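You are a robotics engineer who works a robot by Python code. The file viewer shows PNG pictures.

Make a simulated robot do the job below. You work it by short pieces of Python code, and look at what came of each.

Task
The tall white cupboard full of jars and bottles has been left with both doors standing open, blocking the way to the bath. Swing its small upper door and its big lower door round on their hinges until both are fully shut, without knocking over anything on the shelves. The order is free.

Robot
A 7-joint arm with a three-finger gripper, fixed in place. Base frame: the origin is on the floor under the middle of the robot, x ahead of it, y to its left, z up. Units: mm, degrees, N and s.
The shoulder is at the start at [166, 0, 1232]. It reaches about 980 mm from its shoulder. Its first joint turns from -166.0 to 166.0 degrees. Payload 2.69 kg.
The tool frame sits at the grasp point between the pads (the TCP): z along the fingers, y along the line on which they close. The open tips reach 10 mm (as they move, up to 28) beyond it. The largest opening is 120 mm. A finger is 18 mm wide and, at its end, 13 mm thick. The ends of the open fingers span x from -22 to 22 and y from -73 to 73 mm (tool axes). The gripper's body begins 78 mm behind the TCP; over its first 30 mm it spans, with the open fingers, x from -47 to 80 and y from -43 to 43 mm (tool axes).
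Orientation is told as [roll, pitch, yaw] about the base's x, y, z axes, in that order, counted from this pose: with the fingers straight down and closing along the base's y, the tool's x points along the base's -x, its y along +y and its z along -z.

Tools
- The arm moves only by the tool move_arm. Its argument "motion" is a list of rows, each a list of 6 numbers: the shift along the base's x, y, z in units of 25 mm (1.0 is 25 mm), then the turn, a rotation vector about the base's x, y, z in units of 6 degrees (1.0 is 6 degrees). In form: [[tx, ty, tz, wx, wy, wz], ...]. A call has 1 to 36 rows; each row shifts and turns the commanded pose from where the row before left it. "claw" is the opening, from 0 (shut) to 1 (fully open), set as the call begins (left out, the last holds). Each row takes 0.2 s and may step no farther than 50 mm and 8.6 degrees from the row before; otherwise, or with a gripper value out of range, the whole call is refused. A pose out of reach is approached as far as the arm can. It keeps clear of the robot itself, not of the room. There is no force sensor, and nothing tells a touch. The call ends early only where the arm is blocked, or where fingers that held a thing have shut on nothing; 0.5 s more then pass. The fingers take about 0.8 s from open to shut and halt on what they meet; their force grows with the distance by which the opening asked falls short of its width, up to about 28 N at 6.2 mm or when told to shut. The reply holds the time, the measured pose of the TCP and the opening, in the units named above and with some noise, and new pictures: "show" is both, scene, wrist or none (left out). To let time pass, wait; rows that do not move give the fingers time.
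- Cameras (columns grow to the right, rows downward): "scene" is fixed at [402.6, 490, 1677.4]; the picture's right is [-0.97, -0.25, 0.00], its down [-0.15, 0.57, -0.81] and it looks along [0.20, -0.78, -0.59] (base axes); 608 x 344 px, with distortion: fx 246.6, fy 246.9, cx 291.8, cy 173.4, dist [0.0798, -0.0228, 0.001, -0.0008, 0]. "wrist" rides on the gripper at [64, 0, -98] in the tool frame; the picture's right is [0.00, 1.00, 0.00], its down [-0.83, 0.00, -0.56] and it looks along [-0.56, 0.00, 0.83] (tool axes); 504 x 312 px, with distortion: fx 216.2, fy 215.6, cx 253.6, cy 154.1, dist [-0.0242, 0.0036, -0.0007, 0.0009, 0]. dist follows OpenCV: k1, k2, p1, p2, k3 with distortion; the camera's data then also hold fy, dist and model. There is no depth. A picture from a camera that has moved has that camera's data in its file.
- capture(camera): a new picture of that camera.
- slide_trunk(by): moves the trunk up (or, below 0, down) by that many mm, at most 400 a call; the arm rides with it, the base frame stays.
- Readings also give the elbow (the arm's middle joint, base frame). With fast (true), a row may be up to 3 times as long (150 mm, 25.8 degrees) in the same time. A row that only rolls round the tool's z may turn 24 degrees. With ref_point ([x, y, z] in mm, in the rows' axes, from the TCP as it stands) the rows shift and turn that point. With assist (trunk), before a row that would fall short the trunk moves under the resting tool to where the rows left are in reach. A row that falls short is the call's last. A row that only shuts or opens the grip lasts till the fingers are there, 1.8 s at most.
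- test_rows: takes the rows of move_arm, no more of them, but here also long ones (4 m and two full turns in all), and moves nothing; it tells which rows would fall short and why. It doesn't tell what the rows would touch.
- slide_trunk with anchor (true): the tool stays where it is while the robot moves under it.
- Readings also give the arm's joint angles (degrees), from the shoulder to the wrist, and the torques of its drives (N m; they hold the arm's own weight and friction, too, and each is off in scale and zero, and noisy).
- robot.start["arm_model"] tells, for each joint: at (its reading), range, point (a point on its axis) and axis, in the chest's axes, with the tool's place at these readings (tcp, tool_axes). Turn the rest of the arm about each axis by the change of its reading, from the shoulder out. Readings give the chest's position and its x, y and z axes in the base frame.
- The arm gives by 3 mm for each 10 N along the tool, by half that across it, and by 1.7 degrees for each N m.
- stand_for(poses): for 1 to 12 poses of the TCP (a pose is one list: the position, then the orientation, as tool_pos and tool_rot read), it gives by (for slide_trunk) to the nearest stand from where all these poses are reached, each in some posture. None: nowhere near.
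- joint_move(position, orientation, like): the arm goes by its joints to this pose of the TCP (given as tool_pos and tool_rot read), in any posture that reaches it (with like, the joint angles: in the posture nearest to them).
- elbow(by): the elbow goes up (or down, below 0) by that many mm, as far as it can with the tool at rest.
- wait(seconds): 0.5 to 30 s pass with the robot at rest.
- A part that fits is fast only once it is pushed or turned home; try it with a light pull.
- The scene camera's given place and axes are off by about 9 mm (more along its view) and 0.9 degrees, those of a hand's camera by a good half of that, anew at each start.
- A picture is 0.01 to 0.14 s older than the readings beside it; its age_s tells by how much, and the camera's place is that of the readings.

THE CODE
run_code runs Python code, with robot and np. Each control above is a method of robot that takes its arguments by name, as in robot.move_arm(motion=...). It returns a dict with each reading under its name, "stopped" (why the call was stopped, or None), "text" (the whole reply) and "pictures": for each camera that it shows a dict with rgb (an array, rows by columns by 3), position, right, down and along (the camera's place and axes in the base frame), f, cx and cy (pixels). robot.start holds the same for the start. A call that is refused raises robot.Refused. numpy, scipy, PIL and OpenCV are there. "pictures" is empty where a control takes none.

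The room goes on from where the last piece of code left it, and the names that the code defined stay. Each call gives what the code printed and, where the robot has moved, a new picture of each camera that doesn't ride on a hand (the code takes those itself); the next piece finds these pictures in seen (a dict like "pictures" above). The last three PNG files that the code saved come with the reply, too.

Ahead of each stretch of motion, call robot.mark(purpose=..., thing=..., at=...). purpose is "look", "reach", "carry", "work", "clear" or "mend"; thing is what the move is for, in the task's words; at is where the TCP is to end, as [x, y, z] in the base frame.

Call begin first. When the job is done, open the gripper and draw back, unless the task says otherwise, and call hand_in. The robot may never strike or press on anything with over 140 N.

Request:
begin()

```text
The code runs in /workdir/runs/start0.
time: 0.0
tool_pos: [238.6, -347.0, 1428.3]
tool_rot: [0.1, -0.1, 0.1]
gripper_width: 120.0
joint angles: [66.7, -4.7, -10.5, 94.5, -0.9, 90.1, -77.2]
joint torques: [0.48, -10.49, 0.14, -7.14, -0.13, 0.13, 0.0]
elbow: [163.4, -7.7, 1626.7]
trunk travel left (down, up): [-528.0, 58.0]
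chest position: [167.1, -0.6, 1231.1]
chest axes: [[1.0, 0.0, -0.0001], [0.0, 1.0, 0.0003], [0.0001, -0.0003, 1.0]]
at 0 s; pictures: scene
```

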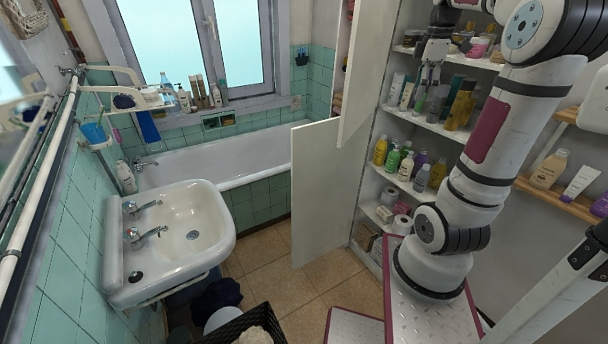

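```python
import cv2, json
from PIL import Image
s=robot.start
print(s.keys())
for k,v in s.items():
    if k not in('pictures',): print(k, v)
a=robot.capture(camera='scene'); b=robot.capture(camera='wrist')
P0=a['pictures']['scene']; W0=b['pictures']['wrist']
for p in (P0,W0): print({k:v for k,v in p.items() if k!='rgb'})
def save(p,name,sc=3,crop=None):
    im=Image.fromarray(p['rgb'] if isinstance(p,dict) else p)
    if crop: im=im.crop(crop)
    im.resize((int(im.width*sc),int(im.height*sc)),Image.LANCZOS).save(name)
save(P0,'s0.png'); save(W0,'w0.png')
```

```text
dict_keys(['stopped', 'text', 'time', 'tool_pos', 'tool_rot', 'gripper_width', 'joint angles', 'joint torques', 'elbow', 'trunk travel left (down, up)', 'chest position', 'chest axes', 'pictures', 'arm_model'])
stopped None
text time: 0.0
tool_pos: [238.6, -347.0, 1428.3]
tool_rot: [0.1, -0.1, 0.1]
gripper_width: 120.0
joint angles: [66.7, -4.7, -10.5, 94.5, -0.9, 90.1, -77.2]
joint torques: [0.48, -10.49, 0.14, -7.14, -0.13, 0.13, 0.0]
elbow: [163.4, -7.7, 1626.7]
trunk travel left (down, up): [-528.0, 58.0]
chest position: [167.1, -0.6, 1231.1]
chest axes: [[1.0, 0.0, -0.0001], [0.0, 1.0, 0.0003], [0.0001, -0.0003, 1.0]]
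time 0.0
tool_pos [238.6, -347.0, 1428.3]
tool_rot [0.1, -0.1, 0.1]
gripper_width 120.0
joint angles [66.7, -4.7, -10.5, 94.5, -0.9, 90.1, -77.2]
joint torques [0.48, -10.49, 0.14, -7.14, -0.13, 0.13, 0.0]
elbow [163.4, -7.7, 1626.7]
trunk travel left (down, up) [-528.0, 58.0]
chest position [167.1, -0.6, 1231.1]
chest axes [[1.0, 0.0, -0.0001], [0.0, 1.0, 0.0003], [0.0001, -0.0003, 1.0]]
arm_model {'at': [66.7, -4.7, -10.54, 94.54, -0.86, 90.08, -77.2], 'range': [[-164.0, 164.0], [-84.0, 118.0], [-147.0, 147.0], [2.0, 147.0], [-164.0, 164.0], [-115.0, 115.0], [-172.0, 172.0]], 'point': [[-0.1, 0.3, -156.6], [-0.1, 0.3, 1.2], [-3.9, 9.2, 118.5], [-4.4, -7.5, 395.2], [19.7, -116.1, 433.9], [72.1, -346.7, 434.3], [72.1, -346.8, 364.3]], 'axis': [[0.0001, -0.0003, -1.0], [0.9184, 0.3956, 0.0], [-0.0325, 0.0756, 0.9966], [0.975, 0.2215, 0.015], [0.2215, -0.9751, 0.0017], [0.9751, 0.2215, 0.0001], [0.0001, -0.0003, -1.0]], 'slides': [False, False, False, False, False, False, False], 'tcp': [72.1, -346.8, 198.9], 'tool_axes': [[-1.0, 0.0001, -0.0001], [0.0001, 1.0, -0.0003], [0.0001, -0.0003, -1.0]]}
{'position': array([ 402.6,  490. , 1677.4]), 'right': array([-0.9675, -0.2527,  0.    ]), 'down': array([-0.1492,  0.5713, -0.8071]), 'along': array([ 0.2039, -0.7809, -0.5905]), 'f': 246.6, 'cx': 291.8, 'cy': 173.4, 'fy': 246.9, 'dist': array([ 0.0798, -0.0228,  0.001 , -0.0008,  0.    ]), 'model': 'radial', 'age_s': 0.101}
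{'position': array([ 174.8, -349. , 1525.9]), 'right': array([-6.2e-03,  1.0e+00,  9.0e-04]), 'down': array([0.8316, 0.0047, 0.5553]), 'along': array([ 0.5553,  0.0042, -0.8316]), 'f': 216.2, 'cx': 253.6, 'cy': 154.1, 'fy': 215.6, 'dist': array([-0.0242,  0.0036, -0.0007,  0.0009,  0.    ]), 'model': 'radial', 'age_s': 0.09}
at 0 s; pictures: s0.png, w0.png
```

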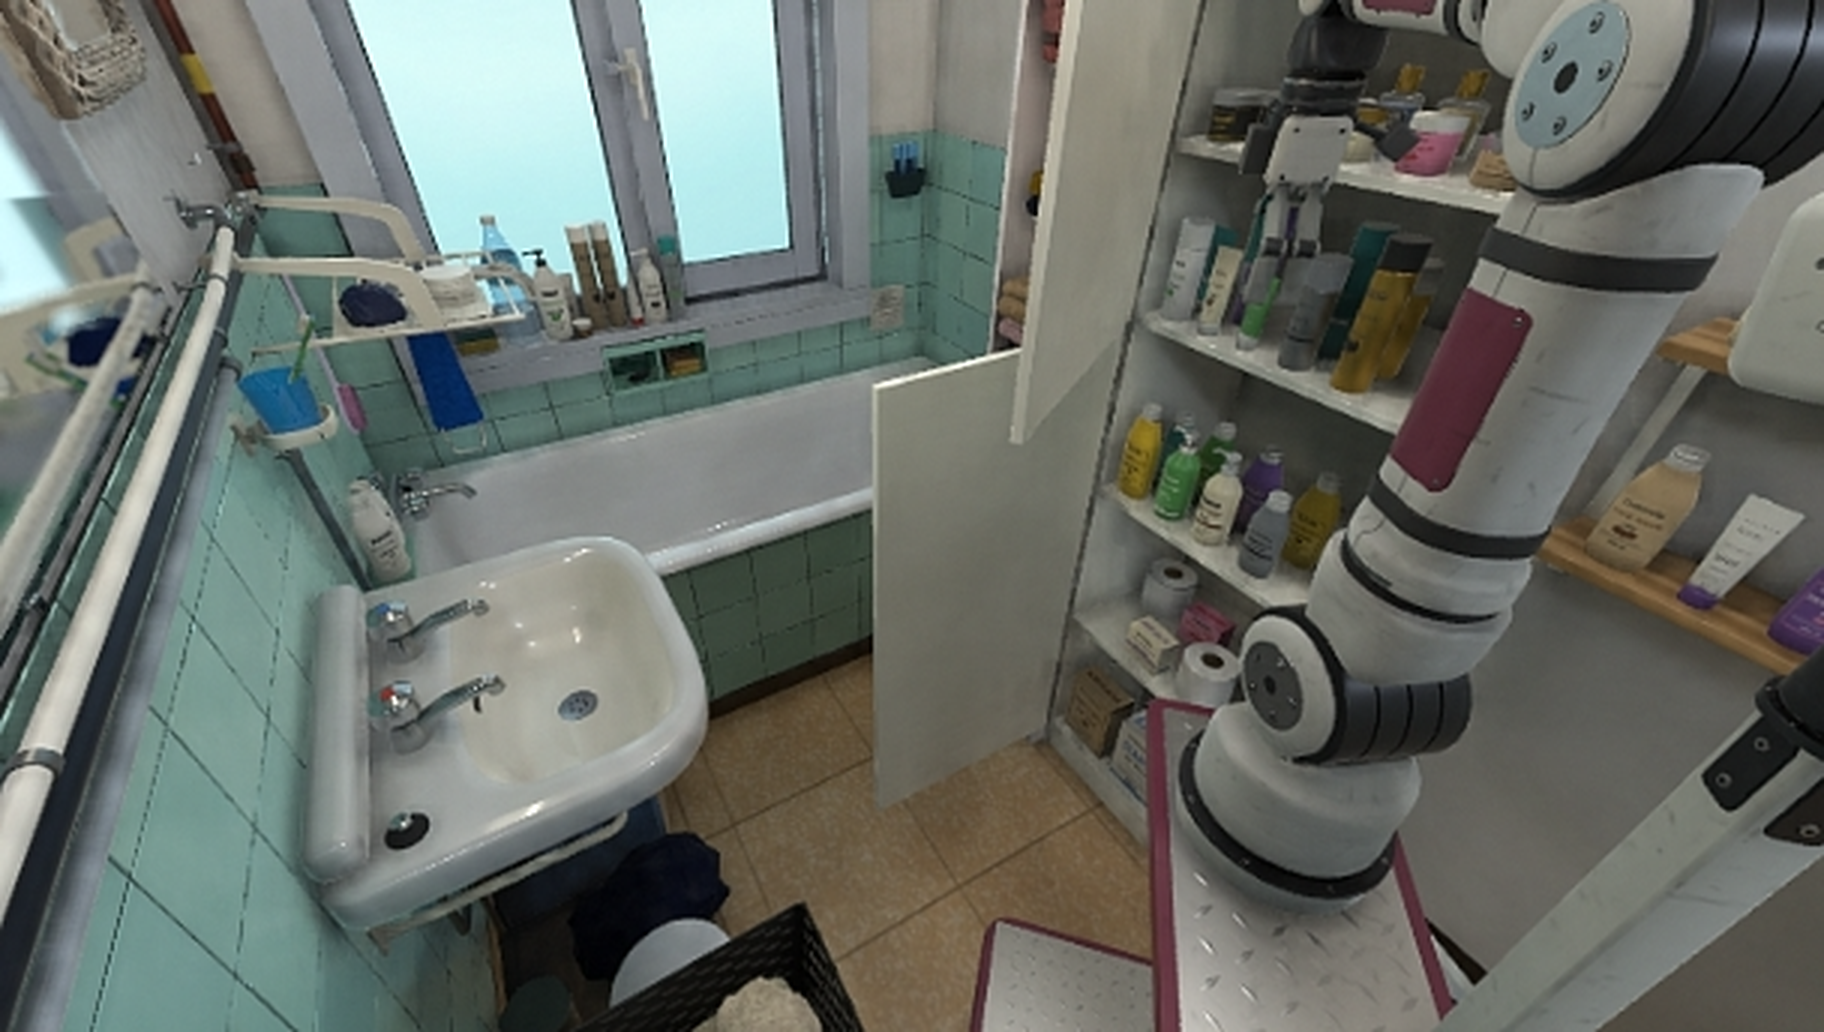

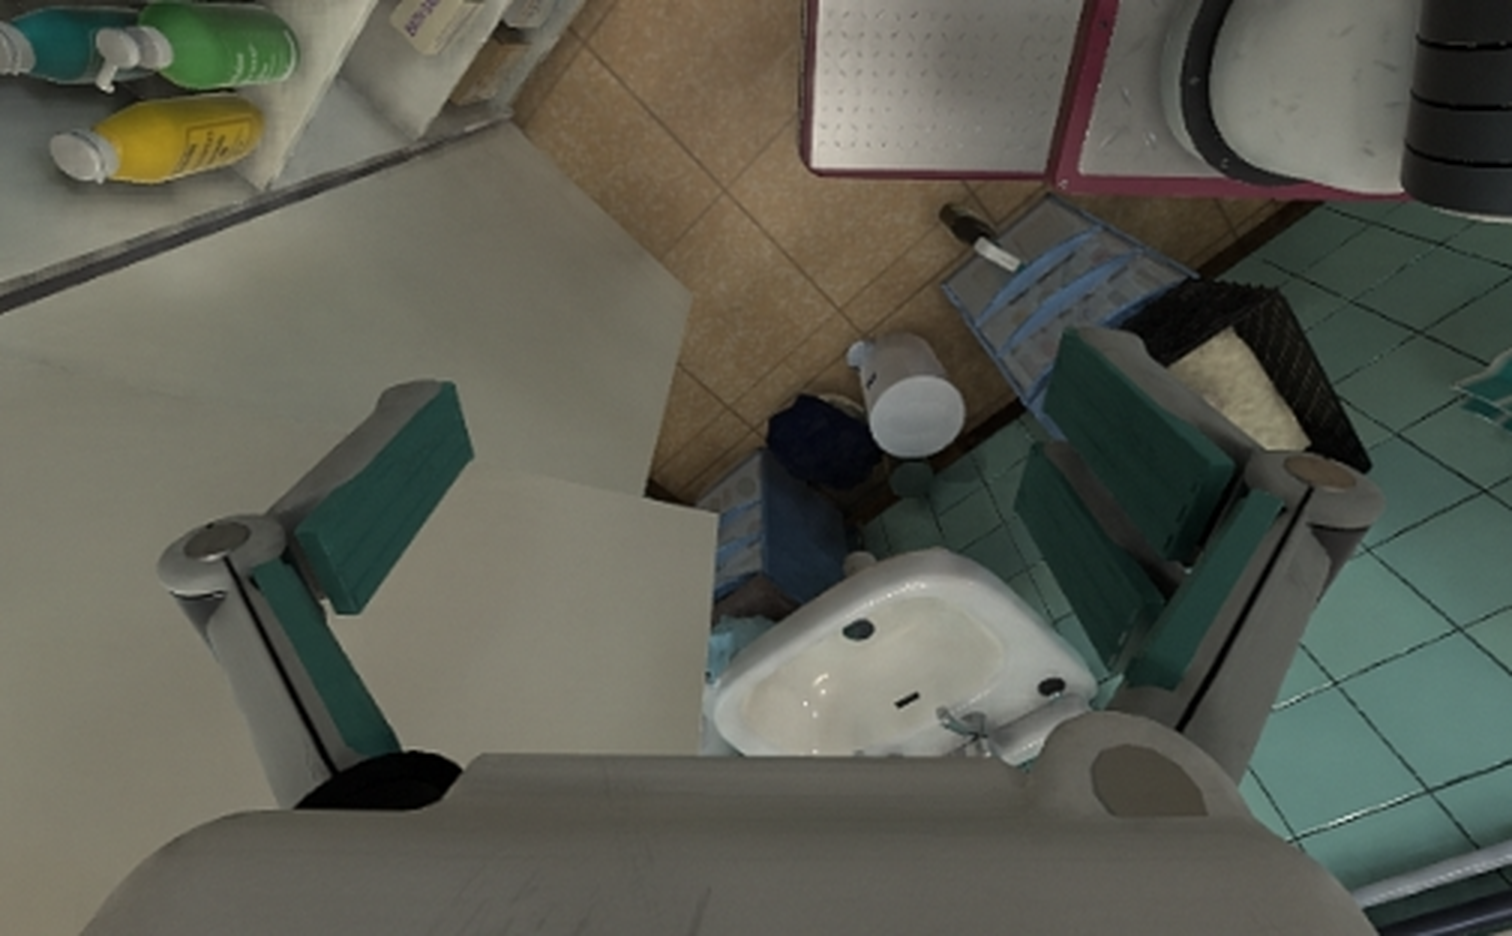

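```python
def K(p): return np.array([[p['f'],0,p['cx']],[0,p['fy'],p['cy']],[0,0,1.]])
def ray(p,u,v):
    x,y=cv2.undistortPoints(np.array([[[u,v]]],float),K(p),np.array(p['dist']))[0,0]
    d=x*p['right']+y*p['down']+p['along']; return np.array(p['position']),d/np.linalg.norm(d)
def proj(p,X):
    X=np.atleast_2d(np.array(X,float))-p['position']
    C=np.stack([X@p['right'],X@p['down'],X@p['along']],1)
    return cv2.projectPoints(C,np.zeros(3),np.zeros(3),K(p),np.array(p['dist']))[0][:,0]
def onz(p,u,v,z):
    o,d=ray(p,u,v); return o+d*(z-o[2])/d[2]
def tri(rs):
    A=np.zeros((3,3));b=np.zeros(3)
    for o,d in rs:
        M=np.eye(3)-np.outer(d,d);A+=M;b+=M@o
    X=np.linalg.solve(A,b)
    return X,[np.linalg.norm(np.cross(X-o,d)) for o,d in rs]
np.set_printoptions(precision=1,suppress=True)
f=lambda u,v:((u+.5)/3-.5,(v+.5)/3-.5)
print('low free bottom',tri([ray(P0,*f(882,808)),ray(W0,*f(692,294))]))
print('low hinge bottom',tri([ray(P0,*f(1045,737)),ray(W0,*f(512,120))]))
print('up free bottom',tri([ray(P0,*f(1021,442)),ray(W0,*f(718,514))]))
save(P0,'a.png',6,(270,0,450,170)); save(P0,'b.png',6,(270,130,450,300))
save(np.clip(W0['rgb'].astype(float)*3-170,0,255).astype(np.uint8),'c.png',5,(0,0,280,260))
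```

```text
low free bottom (array([ 654.2, -497.4,  112.2]), [np.float64(9.454257911496168), np.float64(9.454257911496208)])
low hinge bottom (array([ 304.9, -848. ,   52.1]), [np.float64(17.25866099862149), np.float64(17.25866099862152)])
up free bottom (array([ 435.3, -374.7, 1190.4]), [np.float64(3.2001709573355797), np.float64(3.200170957335661)])
at 0 s; pictures: a.png, b.png, c.png
```

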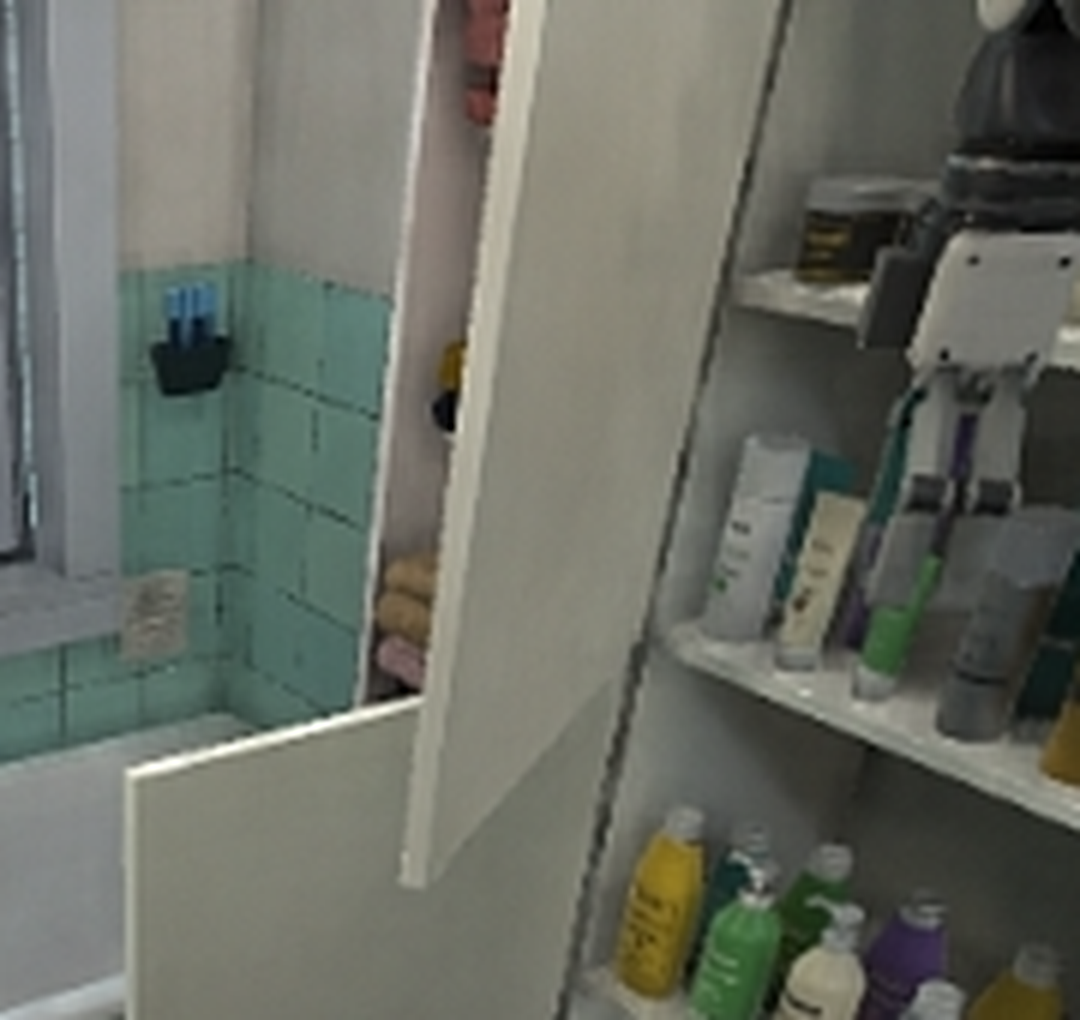

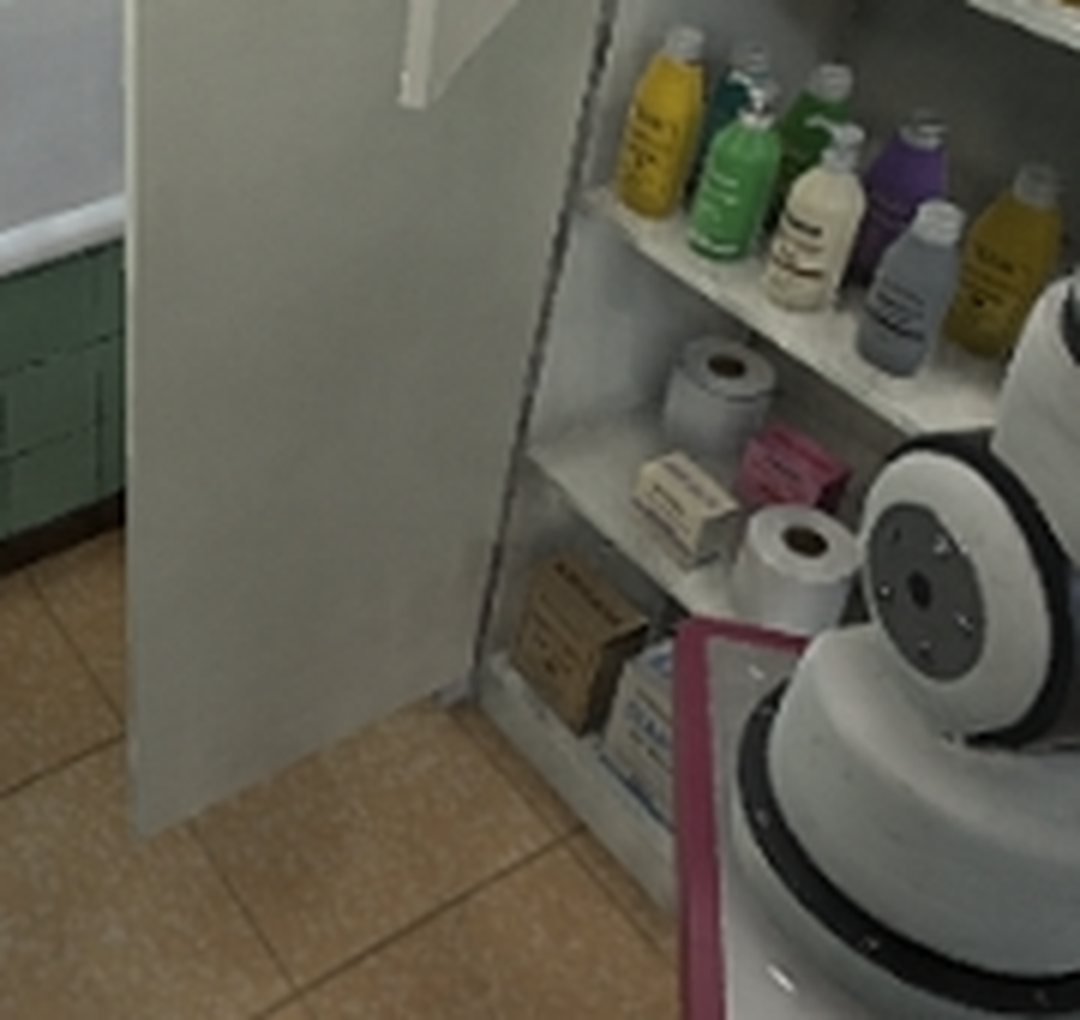

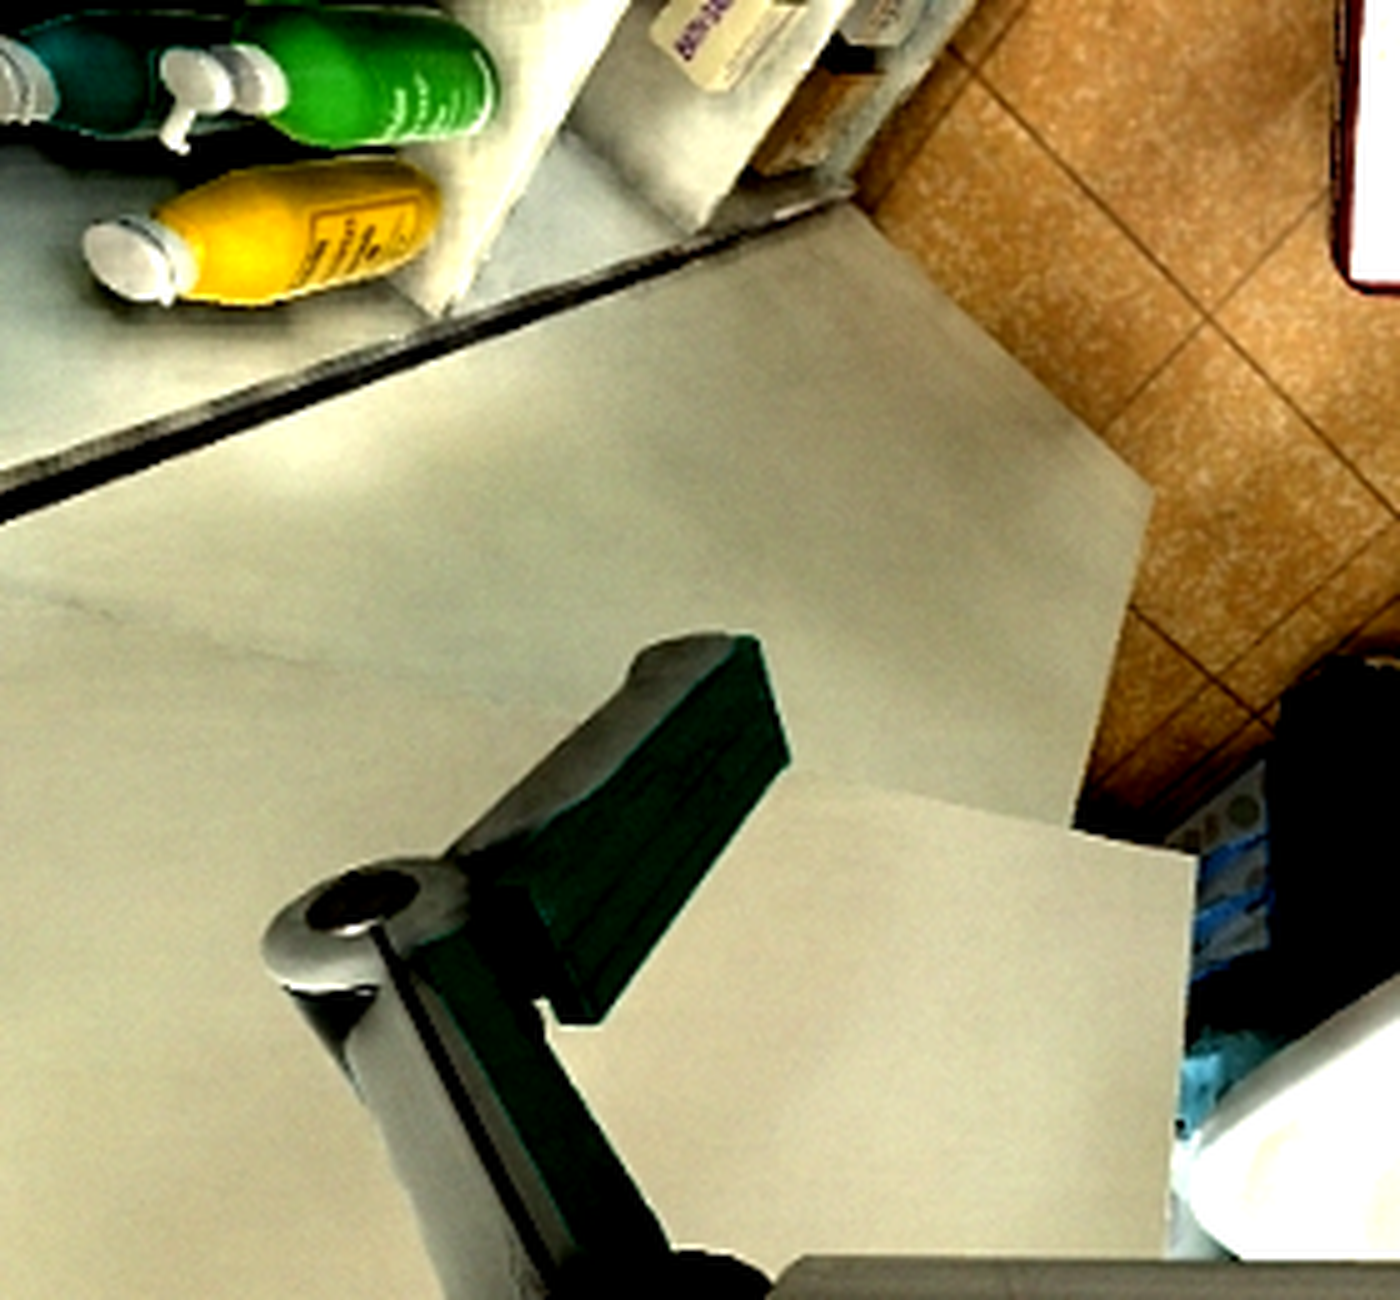

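```python
def avg(cam,n=8):
    ps=[robot.capture(camera=cam)['pictures'][cam] for _ in range(n)]
    p=dict(ps[-1]); p['rgb']=np.mean([q['rgb'] for q in ps],0).round().astype(np.uint8)
    for k in('position','right','down','along'): p[k]=np.mean([q[k] for q in ps],0)
    return p
P0=avg('scene'); W0=avg('wrist')
def ortho(p,z,x0=-400,x1=1300,y0=-1300,y1=500,r=2):
    xs=np.arange(x1,x0,-r); ys=np.arange(y1,y0,-r)
    Y,X=np.meshgrid(ys,xs)
    Pts=np.stack([X.ravel(),Y.ravel(),np.full(X.size,z)],1)-p['position']
    c=np.stack([Pts@p['right'],Pts@p['down'],Pts@p['along']],1)
    x=c[:,0]/c[:,2];y=c[:,1]/c[:,2];r2=x*x+y*y;k=p['dist']
    g=1+k[0]*r2+k[1]*r2**2
    u=p['f']*(x*g+2*k[2]*x*y+k[3]*(r2+2*x*x))+p['cx'];v=p['fy']*(y*g+k[2]*(r2+2*y*y)+2*k[3]*x*y)+p['cy']
    u[(c[:,2]<=0)|(r2>2.6)]=-10
    im=cv2.remap(p['rgb'],u.reshape(X.shape).astype(np.float32),v.reshape(X.shape).astype(np.float32),cv2.INTER_CUBIC)
    for xx in range(int(np.ceil(x0/200)*200),x1,200):
        for yy in range(int(np.ceil(y0/200)*200),y1,200):
            q=(int((y1-yy)/r),int((x1-xx)/r)); cv2.circle(im,q,2,(255,0,0),-1); cv2.putText(im,f'{xx},{yy}',q,0,.35,(255,255,0),1)
    return im
save(ortho(P0,0),'a.png',1.2); save(ortho(W0,0),'b.png',1.2)
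save(P0,'c.png',5,(180,170,420,344))
```

```text
at 0 s; pictures: a.png, b.png, c.png
```

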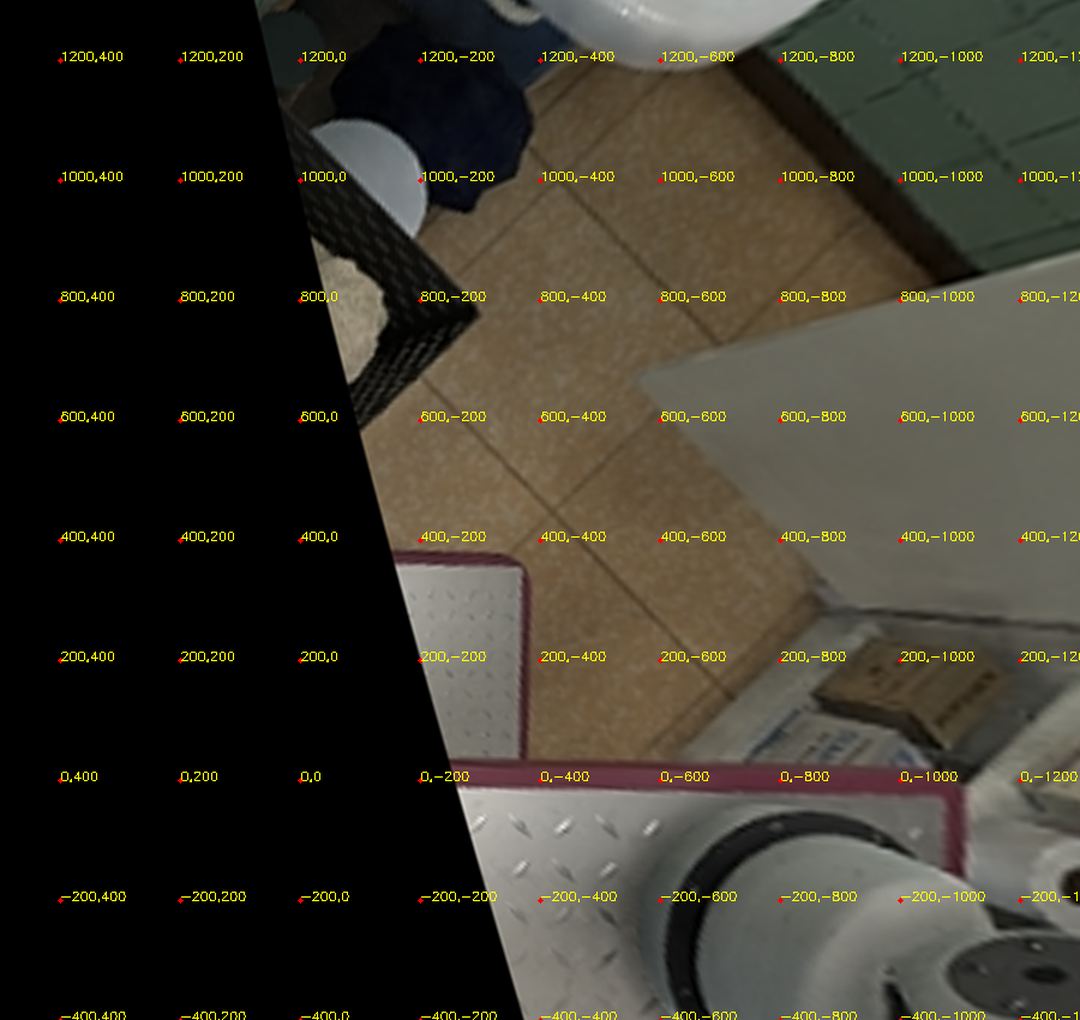

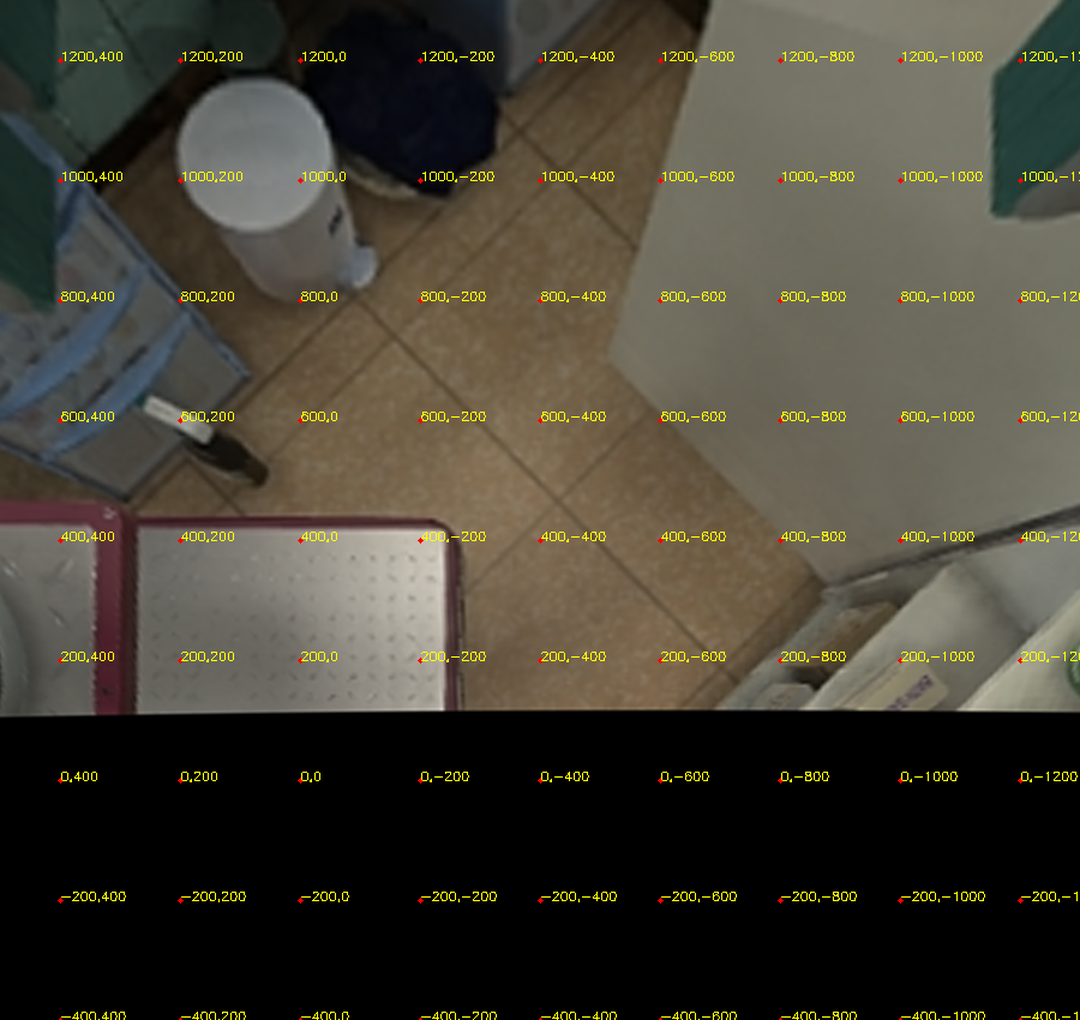

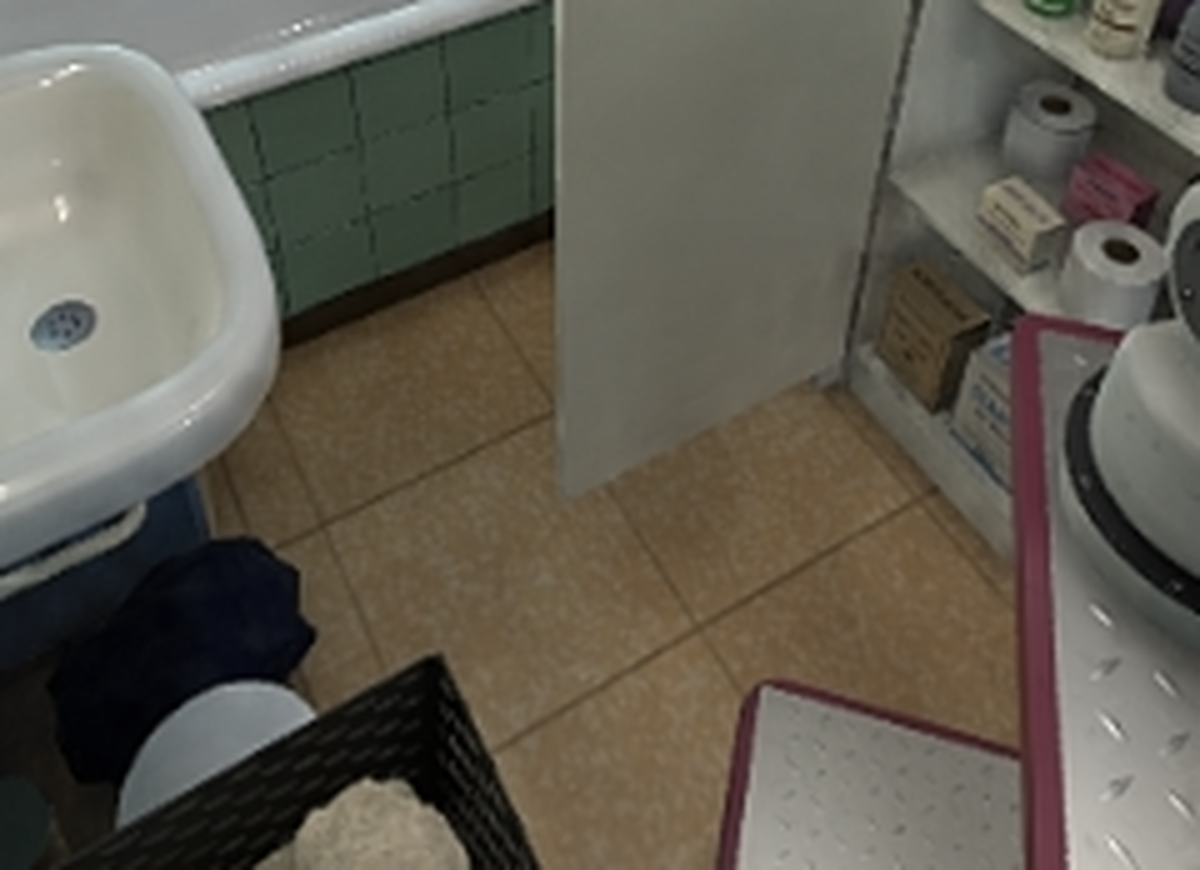

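```python
from scipy.spatial.transform import Rotation as Rot
from scipy.optimize import least_squares
from scipy.ndimage import map_coordinates, gaussian_filter
def edge(p,a,b,n=14,w=2.5,mode='grad',sign=0):
    g=gaussian_filter(p['rgb'].astype(float),(0.6,0.6,0)); a=np.array(a,float);b=np.array(b,float)
    t=(b-a)/np.linalg.norm(b-a); nn=np.array([-t[1],t[0]]); out=[]
    ss=np.arange(-w,w+.01,.1)
    for k in np.linspace(0,1,n):
        c=a+k*(b-a); pr=0
        for e in np.arange(-2,2.1,.5):
            q=c+e*t+ss[:,None]*nn
            pr=pr+np.stack([map_coordinates(g[...,ch],[q[:,1],q[:,0]],order=3,mode='nearest') for ch in range(3)],1)
        if mode=='dark': sc=-pr.sum(1)
        else:
            d=np.gradient(pr,axis=0); sc=np.linalg.norm(d,axis=1) if sign==0 else sign*d.sum(1)
        out.append(c+ss[np.argmax(sc)]*nn)
    return np.array(out)
A6=lambda u,v:(270+(u+.5)/6-.5,(v+.5)/6-.5)
B6=lambda u,v:(270+(u+.5)/6-.5,130+(v+.5)/6-.5)
C5=lambda u,v:(180+(u+.5)/5-.5,170+(v+.5)/5-.5)
W5=lambda u,v:((u+.5)/5-.5,(v+.5)/5-.5)
E={}
E['s_hinge']=edge(P0,A6(783,25),B6(482,660),20,3,'dark')
E['s_up']=edge(P0,A6(540,25),A6(430,860),10,2)
E['s_upo']=edge(P0,A6(503,25),A6(425,680),10,2)
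E['s_lowo']=edge(P0,A6(127,800),B6(128,560),10,2)
E['w_hinge']=edge(W0,W5(20,515),W5(800,215),14,2,sign=1)
E['w_up']=edge(W0,W5(1195,875),W5(1180,1080),8,2)
E['w_low']=edge(W0,W5(1151,510),W5(1077,810),8,2)
E['s_win1']=edge(P0,f(352,10),f(435,240),8,2)
E['s_win2']=edge(P0,f(575,10),f(615,230),8,2)
E['s_win3']=edge(P0,f(776,10),f(789,235),8,2)
def draw(p,sets,name,sc=3,crop=None):
    im=cv2.resize(p['rgb'],None,fx=sc,fy=sc,interpolation=cv2.INTER_CUBIC)
    for S in sets:
        for q in S:
            if abs(q).max()<5000: cv2.circle(im,(int((q[0]+.5)*sc),int((q[1]+.5)*sc)),2,(255,0,0),-1)
    im=Image.fromarray(im)
    if crop: im=im.crop([c*sc for c in crop])
    im.save(name)
draw(P0,[v for k,v in E.items() if k[0]=='s'],'a.png'); draw(W0,[v for k,v in E.items() if k[0]=='w'],'b.png')
def corr(p,c):
    M=np.stack([p['right'],p['down'],p['along']],1); U,_,Vt=np.linalg.svd(M); M=U@Vt
    M2=M@Rot.from_rotvec(np.radians(c[3:6])).as_matrix()
    q=dict(p); q['position']=p['position']+M@c[:3]; q['right'],q['down'],q['along']=M2.T; return q
pairs=[(C5(697,628),W5(1208,320),0),(C5(323,524),W5(1228,688),0),(C5(921,499),W5(965,62),0),
 (C5(568,500),W5(1155,490),None),(A6(425,887),W5(1197,856),None),(B6(528,452),W5(700,230),None),(B6(685,36),W5(120,260),None)]
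def vres(p,pts,xy):
    r=[]
    for u,v in pts:
        o,d=ray(p,u,v); w=np.array(xy)-o[:2]; w/=np.linalg.norm(w); r.append((d[0]*w[1]-d[1]*w[0])*p['f'])
    return np.array(r)
def res(x):
    S=corr(P0,x[:6]);W=corr(W0,x[6:12]); r=[x[:3]/[5,5,8],x[3:6]/.55,x[6:9]/[3,3,5],x[9:12]/.33]
    h,up,lo=x[12:14],x[14:16],x[16:18]
    r+=[vres(S,E['s_hinge'],h),vres(W,E['w_hinge'],h)/3,vres(S,E['s_up'],up),vres(W,E['w_up'],up),vres(S,E['s_lowo'],lo+[13,-13]),vres(W,E['w_low'],lo)]
    v=vres(W,E['w_hinge'],h); r.append(v-v.mean())
    for k in('s_win1','s_win2','s_win3'):
        o,d=ray(S,*E[k].mean(0)); v=vres(S,E[k],(o+1000*d)[:2]); r.append((v-v.mean())/.3)
    for i,(a,b,z) in enumerate(pairs):
        X=x[18+3*i:21+3*i]; r+=[(proj(S,X)[0]-a)/.6,(proj(W,X)[0]-b)/.6]
        if z is not None: r.append([X[2]/2])
        if i==3: r.append(X[:2]-lo)
        if i==4: r.append(X[:2]-up)
    return np.concatenate(r)
x0=np.r_[np.zeros(12),305,-848,435,-375,654,-497,np.concatenate([tri([ray(P0,*a),ray(W0,*b)])[0] for a,b,z in pairs])]
so=least_squares(res,x0,loss='soft_l1'); x=so.x
np.set_printoptions(precision=2)
print(so.cost,x[:6],x[6:12],x[12:18],x[18:].reshape(-1,3),sep='\n')
print(np.sqrt(np.diag(np.linalg.inv(so.jac.T@so.jac)))[:18])
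cS,cW=x[:6].copy(),x[6:12].copy(); S0=corr(P0,cS); Wc=corr(W0,cW)
for e in (x[14:16],x[16:18]):
    d=e-x[12:14]; print(np.linalg.norm(d),np.degrees(np.arctan2(d[1],d[0])))
def onv(p,u,v,xy):
    o,d=ray(p,u,v); t=(np.array(xy)-o[:2])@d[:2]/(d[:2]@d[:2]); return o+t*d
print('low top',onv(S0,*A6(137,780),x[16:18]), 'black thing',onv(S0,*A6(445,410),[455,-420]))
```

```text
13.042155203908806
[-0.16  1.21 -0.52  0.04 -0.62 -0.36]
[-0.31  0.1  -0.31  0.07  0.03  0.46]
[ 310.7  -807.6   444.11 -376.36  669.73 -498.02]
[[ 464.08 -420.88   -0.18]
 [1020.59 -419.67    0.49]
 [ 174.34 -701.65   -0.24]
 [ 669.54 -498.09   86.41]
 [ 443.75 -376.57 1183.3 ]
 [ 296.4  -839.91  488.78]
 [ 240.4  -834.84 1032.22]]
[ 4.62  4.42  7.51  0.22  0.28  0.24  2.97  2.85  4.78  0.18  0.26  0.41
  6.38 14.08  4.83  3.54  6.26  5.91]
451.4056375066675 72.80924526130242
474.0679191406943 40.76975940855877
low top [ 671.5  -497.54 1174.69] black thing [ 469.86 -418.9  1464.57]
at 0 s; pictures: a.png, b.png
```

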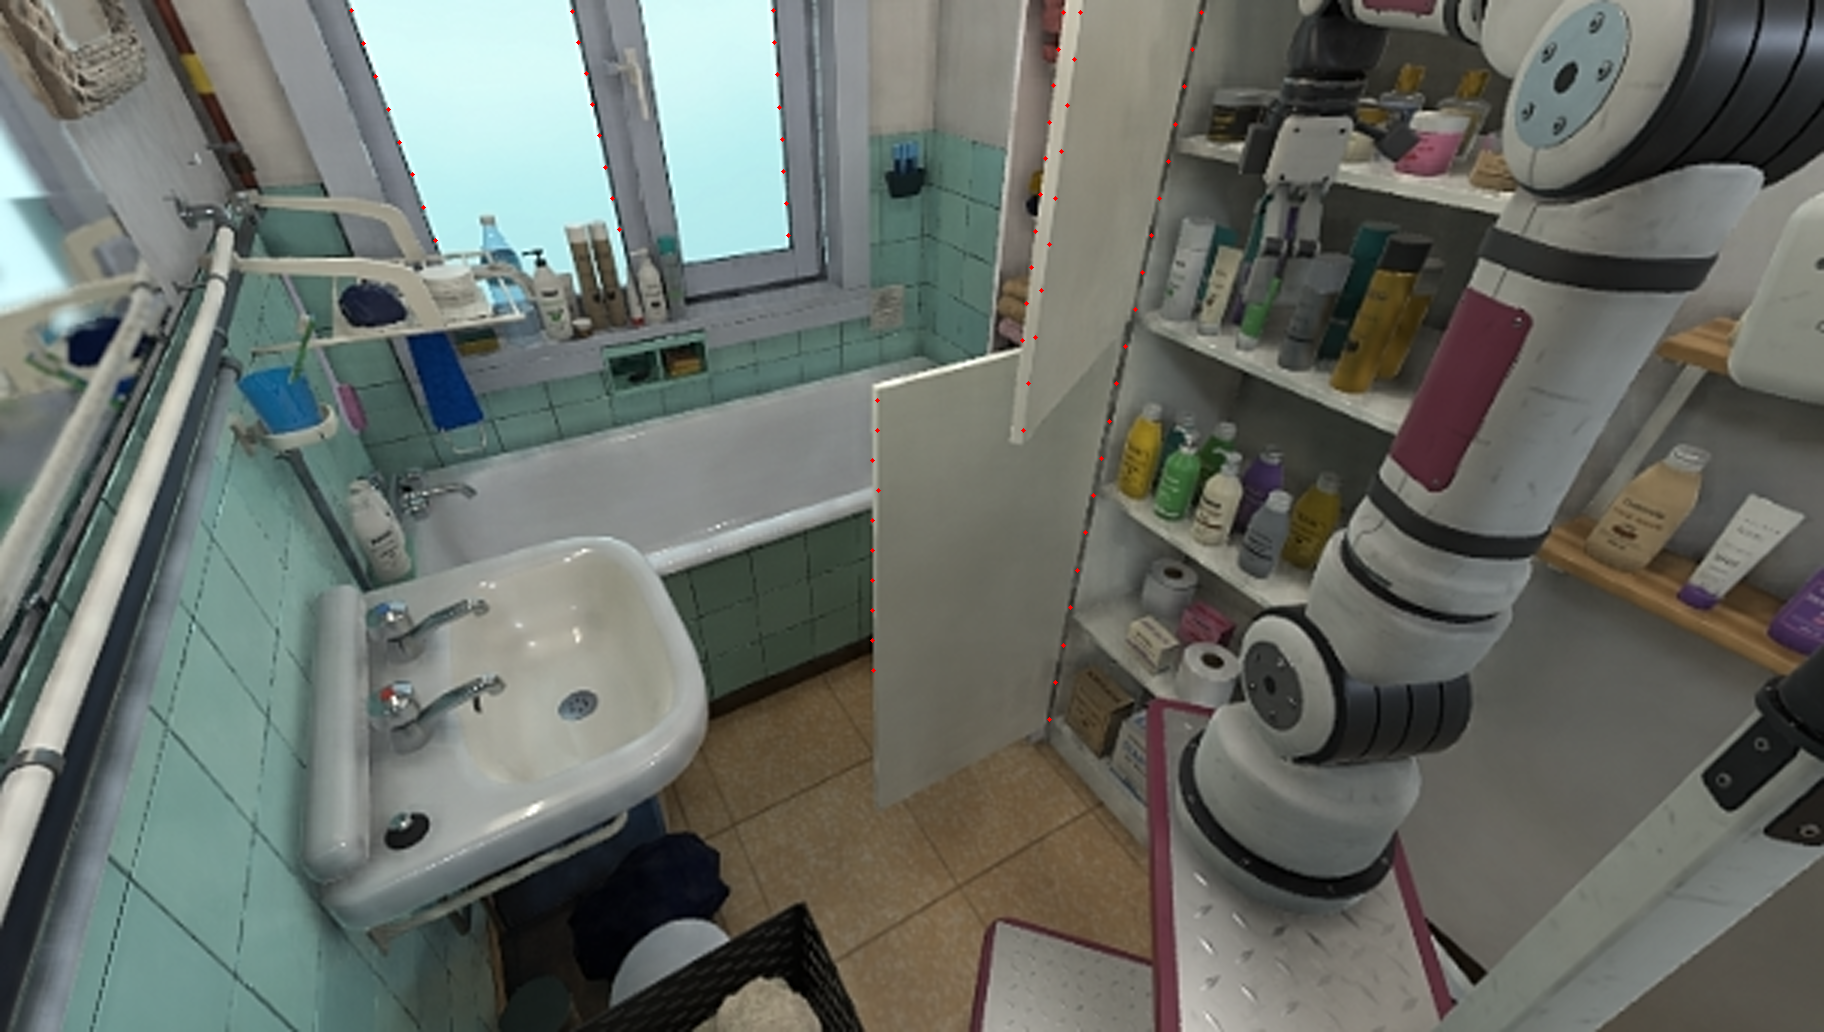

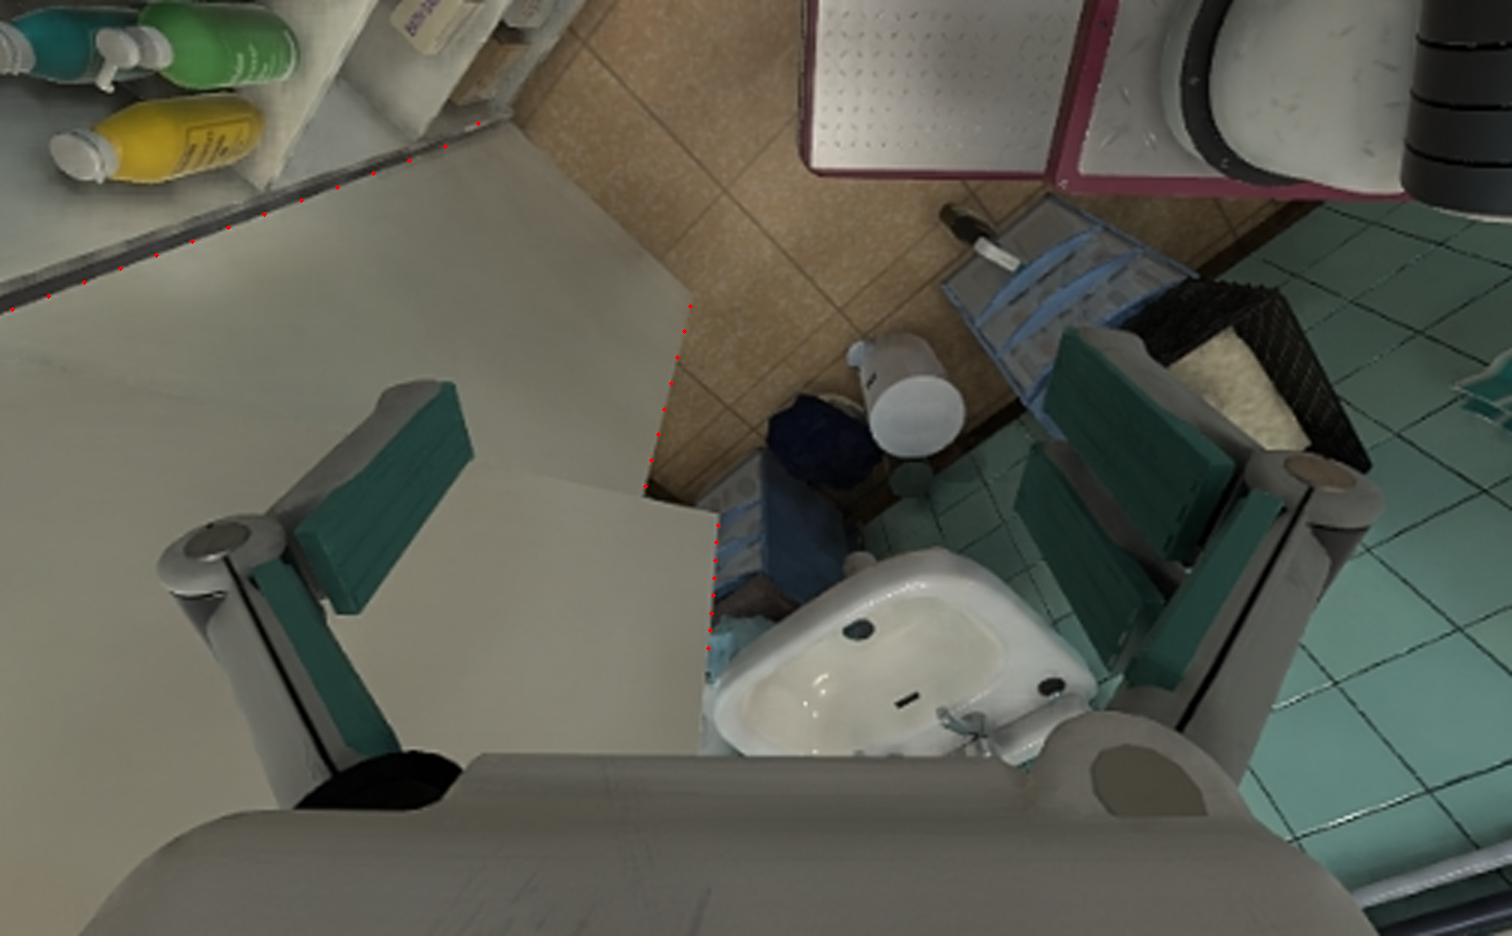

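```python
from scipy.interpolate import CubicSpline, PchipInterpolator
from scipy.spatial.transform import Slerp
np.set_printoptions(precision=1)
R00=np.diag([-1.,1,-1])
def Rrpy(r): return Rot.from_euler('xyz',r,degrees=True).as_matrix()@R00
def rpy(R): return Rot.from_matrix(R@R00.T).as_euler('xyz',degrees=True)
def Rht(head,tilt,roll=0): return Rrpy([0,tilt,head-180])@Rot.from_euler('z',roll,degrees=True).as_matrix()
def rows_of(start,poses):
    p,R=start; out=[]
    for q,Q in poses:
        out.append(list(map(float,np.r_[(q-p)/25,np.degrees(Rot.from_matrix(Q@R.T).as_rotvec())/6]))); p,R=q,Q
    return out
def pose_of(r): return np.array(r['tool_pos']),Rrpy(r['tool_rot'])
def ease(n,a=.25):
    t=(np.arange(n)+.5)/n; v=np.minimum(1,np.minimum(t,1-t)/a); return np.cumsum(v)/v.sum()
def curve(keys,n):
    P=np.array([k[0] for k in keys]); s=np.r_[0,np.cumsum(np.linalg.norm(np.diff(P,axis=0),axis=1))]; s/=s[-1]
    cs=CubicSpline(s,P,bc_type='natural'); idx=[i for i,k in enumerate(keys) if k[1] is not None]
    sl=Slerp(s[idx],Rot.from_matrix([keys[i][1] for i in idx]))
    return [(cs(t),sl(min(t,1)).as_matrix()) for t in ease(n)]
H=np.array([318.,-822])
def dpt(th,r,off,z):
    a=np.radians(th); return np.r_[H+r*np.array([np.cos(a),np.sin(a)])+off*np.array([np.sin(a),-np.cos(a)]),z]
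am=robot.start['arm_model']
def fk(q,chest):
    T=np.eye(4); pts=[];ax=[]
    for i in range(7):
        a=np.array(am['axis'][i]);a/=np.linalg.norm(a);p=np.array(am['point'][i])
        pts.append(T[:3,:3]@p+T[:3,3]+chest); ax.append(T[:3,:3]@a)
        R=Rot.from_rotvec(a*np.radians(q[i]-am['at'][i])).as_matrix(); M=np.eye(4);M[:3,:3]=R;M[:3,3]=p-R@p; T=T@M
    return np.array(pts),np.array(ax),T[:3,:3]@am['tcp']+T[:3,3]+chest,T[:3,:3]@np.array(am['tool_axes']).T
cur=(np.array(s['tool_pos']),Rrpy([0,0,0]))
RU=Rht(198,55); print(RU[:,2],RU[:,0],rpy(RU))
pre=dpt(74,400,95,1270); print(pre)
reach1=curve([cur,(np.array([330,-275,1385.]),None),(np.array([450,-262,1325.]),None),(np.array([535,-345,1285.]),Rht(200,52)),(pre,RU)],20)
push1=[(dpt(t,400,50,1270),Rht(np.interp(t,[74,133],[198,223]),55)) for t in np.linspace(74,133,14)]
rw=rows_of(cur,reach1+push1); print(np.array(rw))
t=robot.test_rows(motion=rw); print(t)
```

```text
[-0.8 -0.3 -0.6] [-0.5 -0.2  0.8] [ 0. 55. 18.]
[ 519.6 -463.7 1270. ]
[[ 0.1  0.1 -0.  -0.   0.1  0. ]
 [ 0.3  0.3 -0.1 -0.   0.2  0.1]
 [ 0.5  0.4 -0.2 -0.1  0.4  0.1]
 [ 0.7  0.6 -0.3 -0.1  0.5  0.2]
 [ 0.9  0.7 -0.4 -0.1  0.7  0.2]
 [ 1.   0.7 -0.5 -0.1  0.8  0.3]
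 [ 1.1  0.5 -0.6 -0.1  0.8  0.3]
 [ 1.2  0.3 -0.6 -0.1  0.8  0.3]
 [ 1.2  0.1 -0.6 -0.1  0.8  0.3]
 [ 1.2 -0.2 -0.6 -0.1  0.8  0.3]
 [ 1.2 -0.5 -0.5 -0.1  0.8  0.3]
 [ 1.1 -0.8 -0.5 -0.1  0.8  0.3]
 [ 0.9 -1.  -0.4 -0.1  0.8  0.3]
 [ 0.5 -1.2 -0.3 -0.1  0.7  0.2]
 [ 0.1 -1.3 -0.2 -0.   0.1 -0.1]
 [-0.2 -1.2 -0.2 -0.   0.1 -0.1]
 [-0.2 -1.  -0.1 -0.   0.1 -0.1]
 [-0.2 -0.7 -0.1 -0.   0.1 -0. ]
 [-0.1 -0.4 -0.  -0.   0.  -0. ]
 [-0.  -0.1 -0.  -0.   0.  -0. ]
 [-1.7  0.5 -0.   0.   0.   0. ]
 [-1.2  0.5  0.  -0.  -0.   0.3]
 [-1.2  0.4  0.  -0.  -0.   0.3]
 [-1.3  0.3  0.   0.  -0.   0.3]
 [-1.3  0.2  0.  -0.   0.   0.3]
 [-1.3  0.1  0.  -0.  -0.   0.3]
 [-1.3 -0.   0.  -0.   0.   0.3]
 [-1.3 -0.1  0.   0.   0.   0.3]
 [-1.3 -0.2  0.  -0.  -0.   0.3]
 [-1.2 -0.3  0.   0.  -0.   0.3]
 [-1.2 -0.4  0.  -0.  -0.   0.3]
 [-1.2 -0.5  0.   0.   0.   0.3]
 [-1.1 -0.6  0.   0.   0.   0.3]
 [-1.1 -0.7  0.  -0.  -0.   0.3]]
{'stopped': None, 'text': 'every row is in reach', 'every row is in reach': '', 'pictures': {}}
at 0 s; pictures: scene
```

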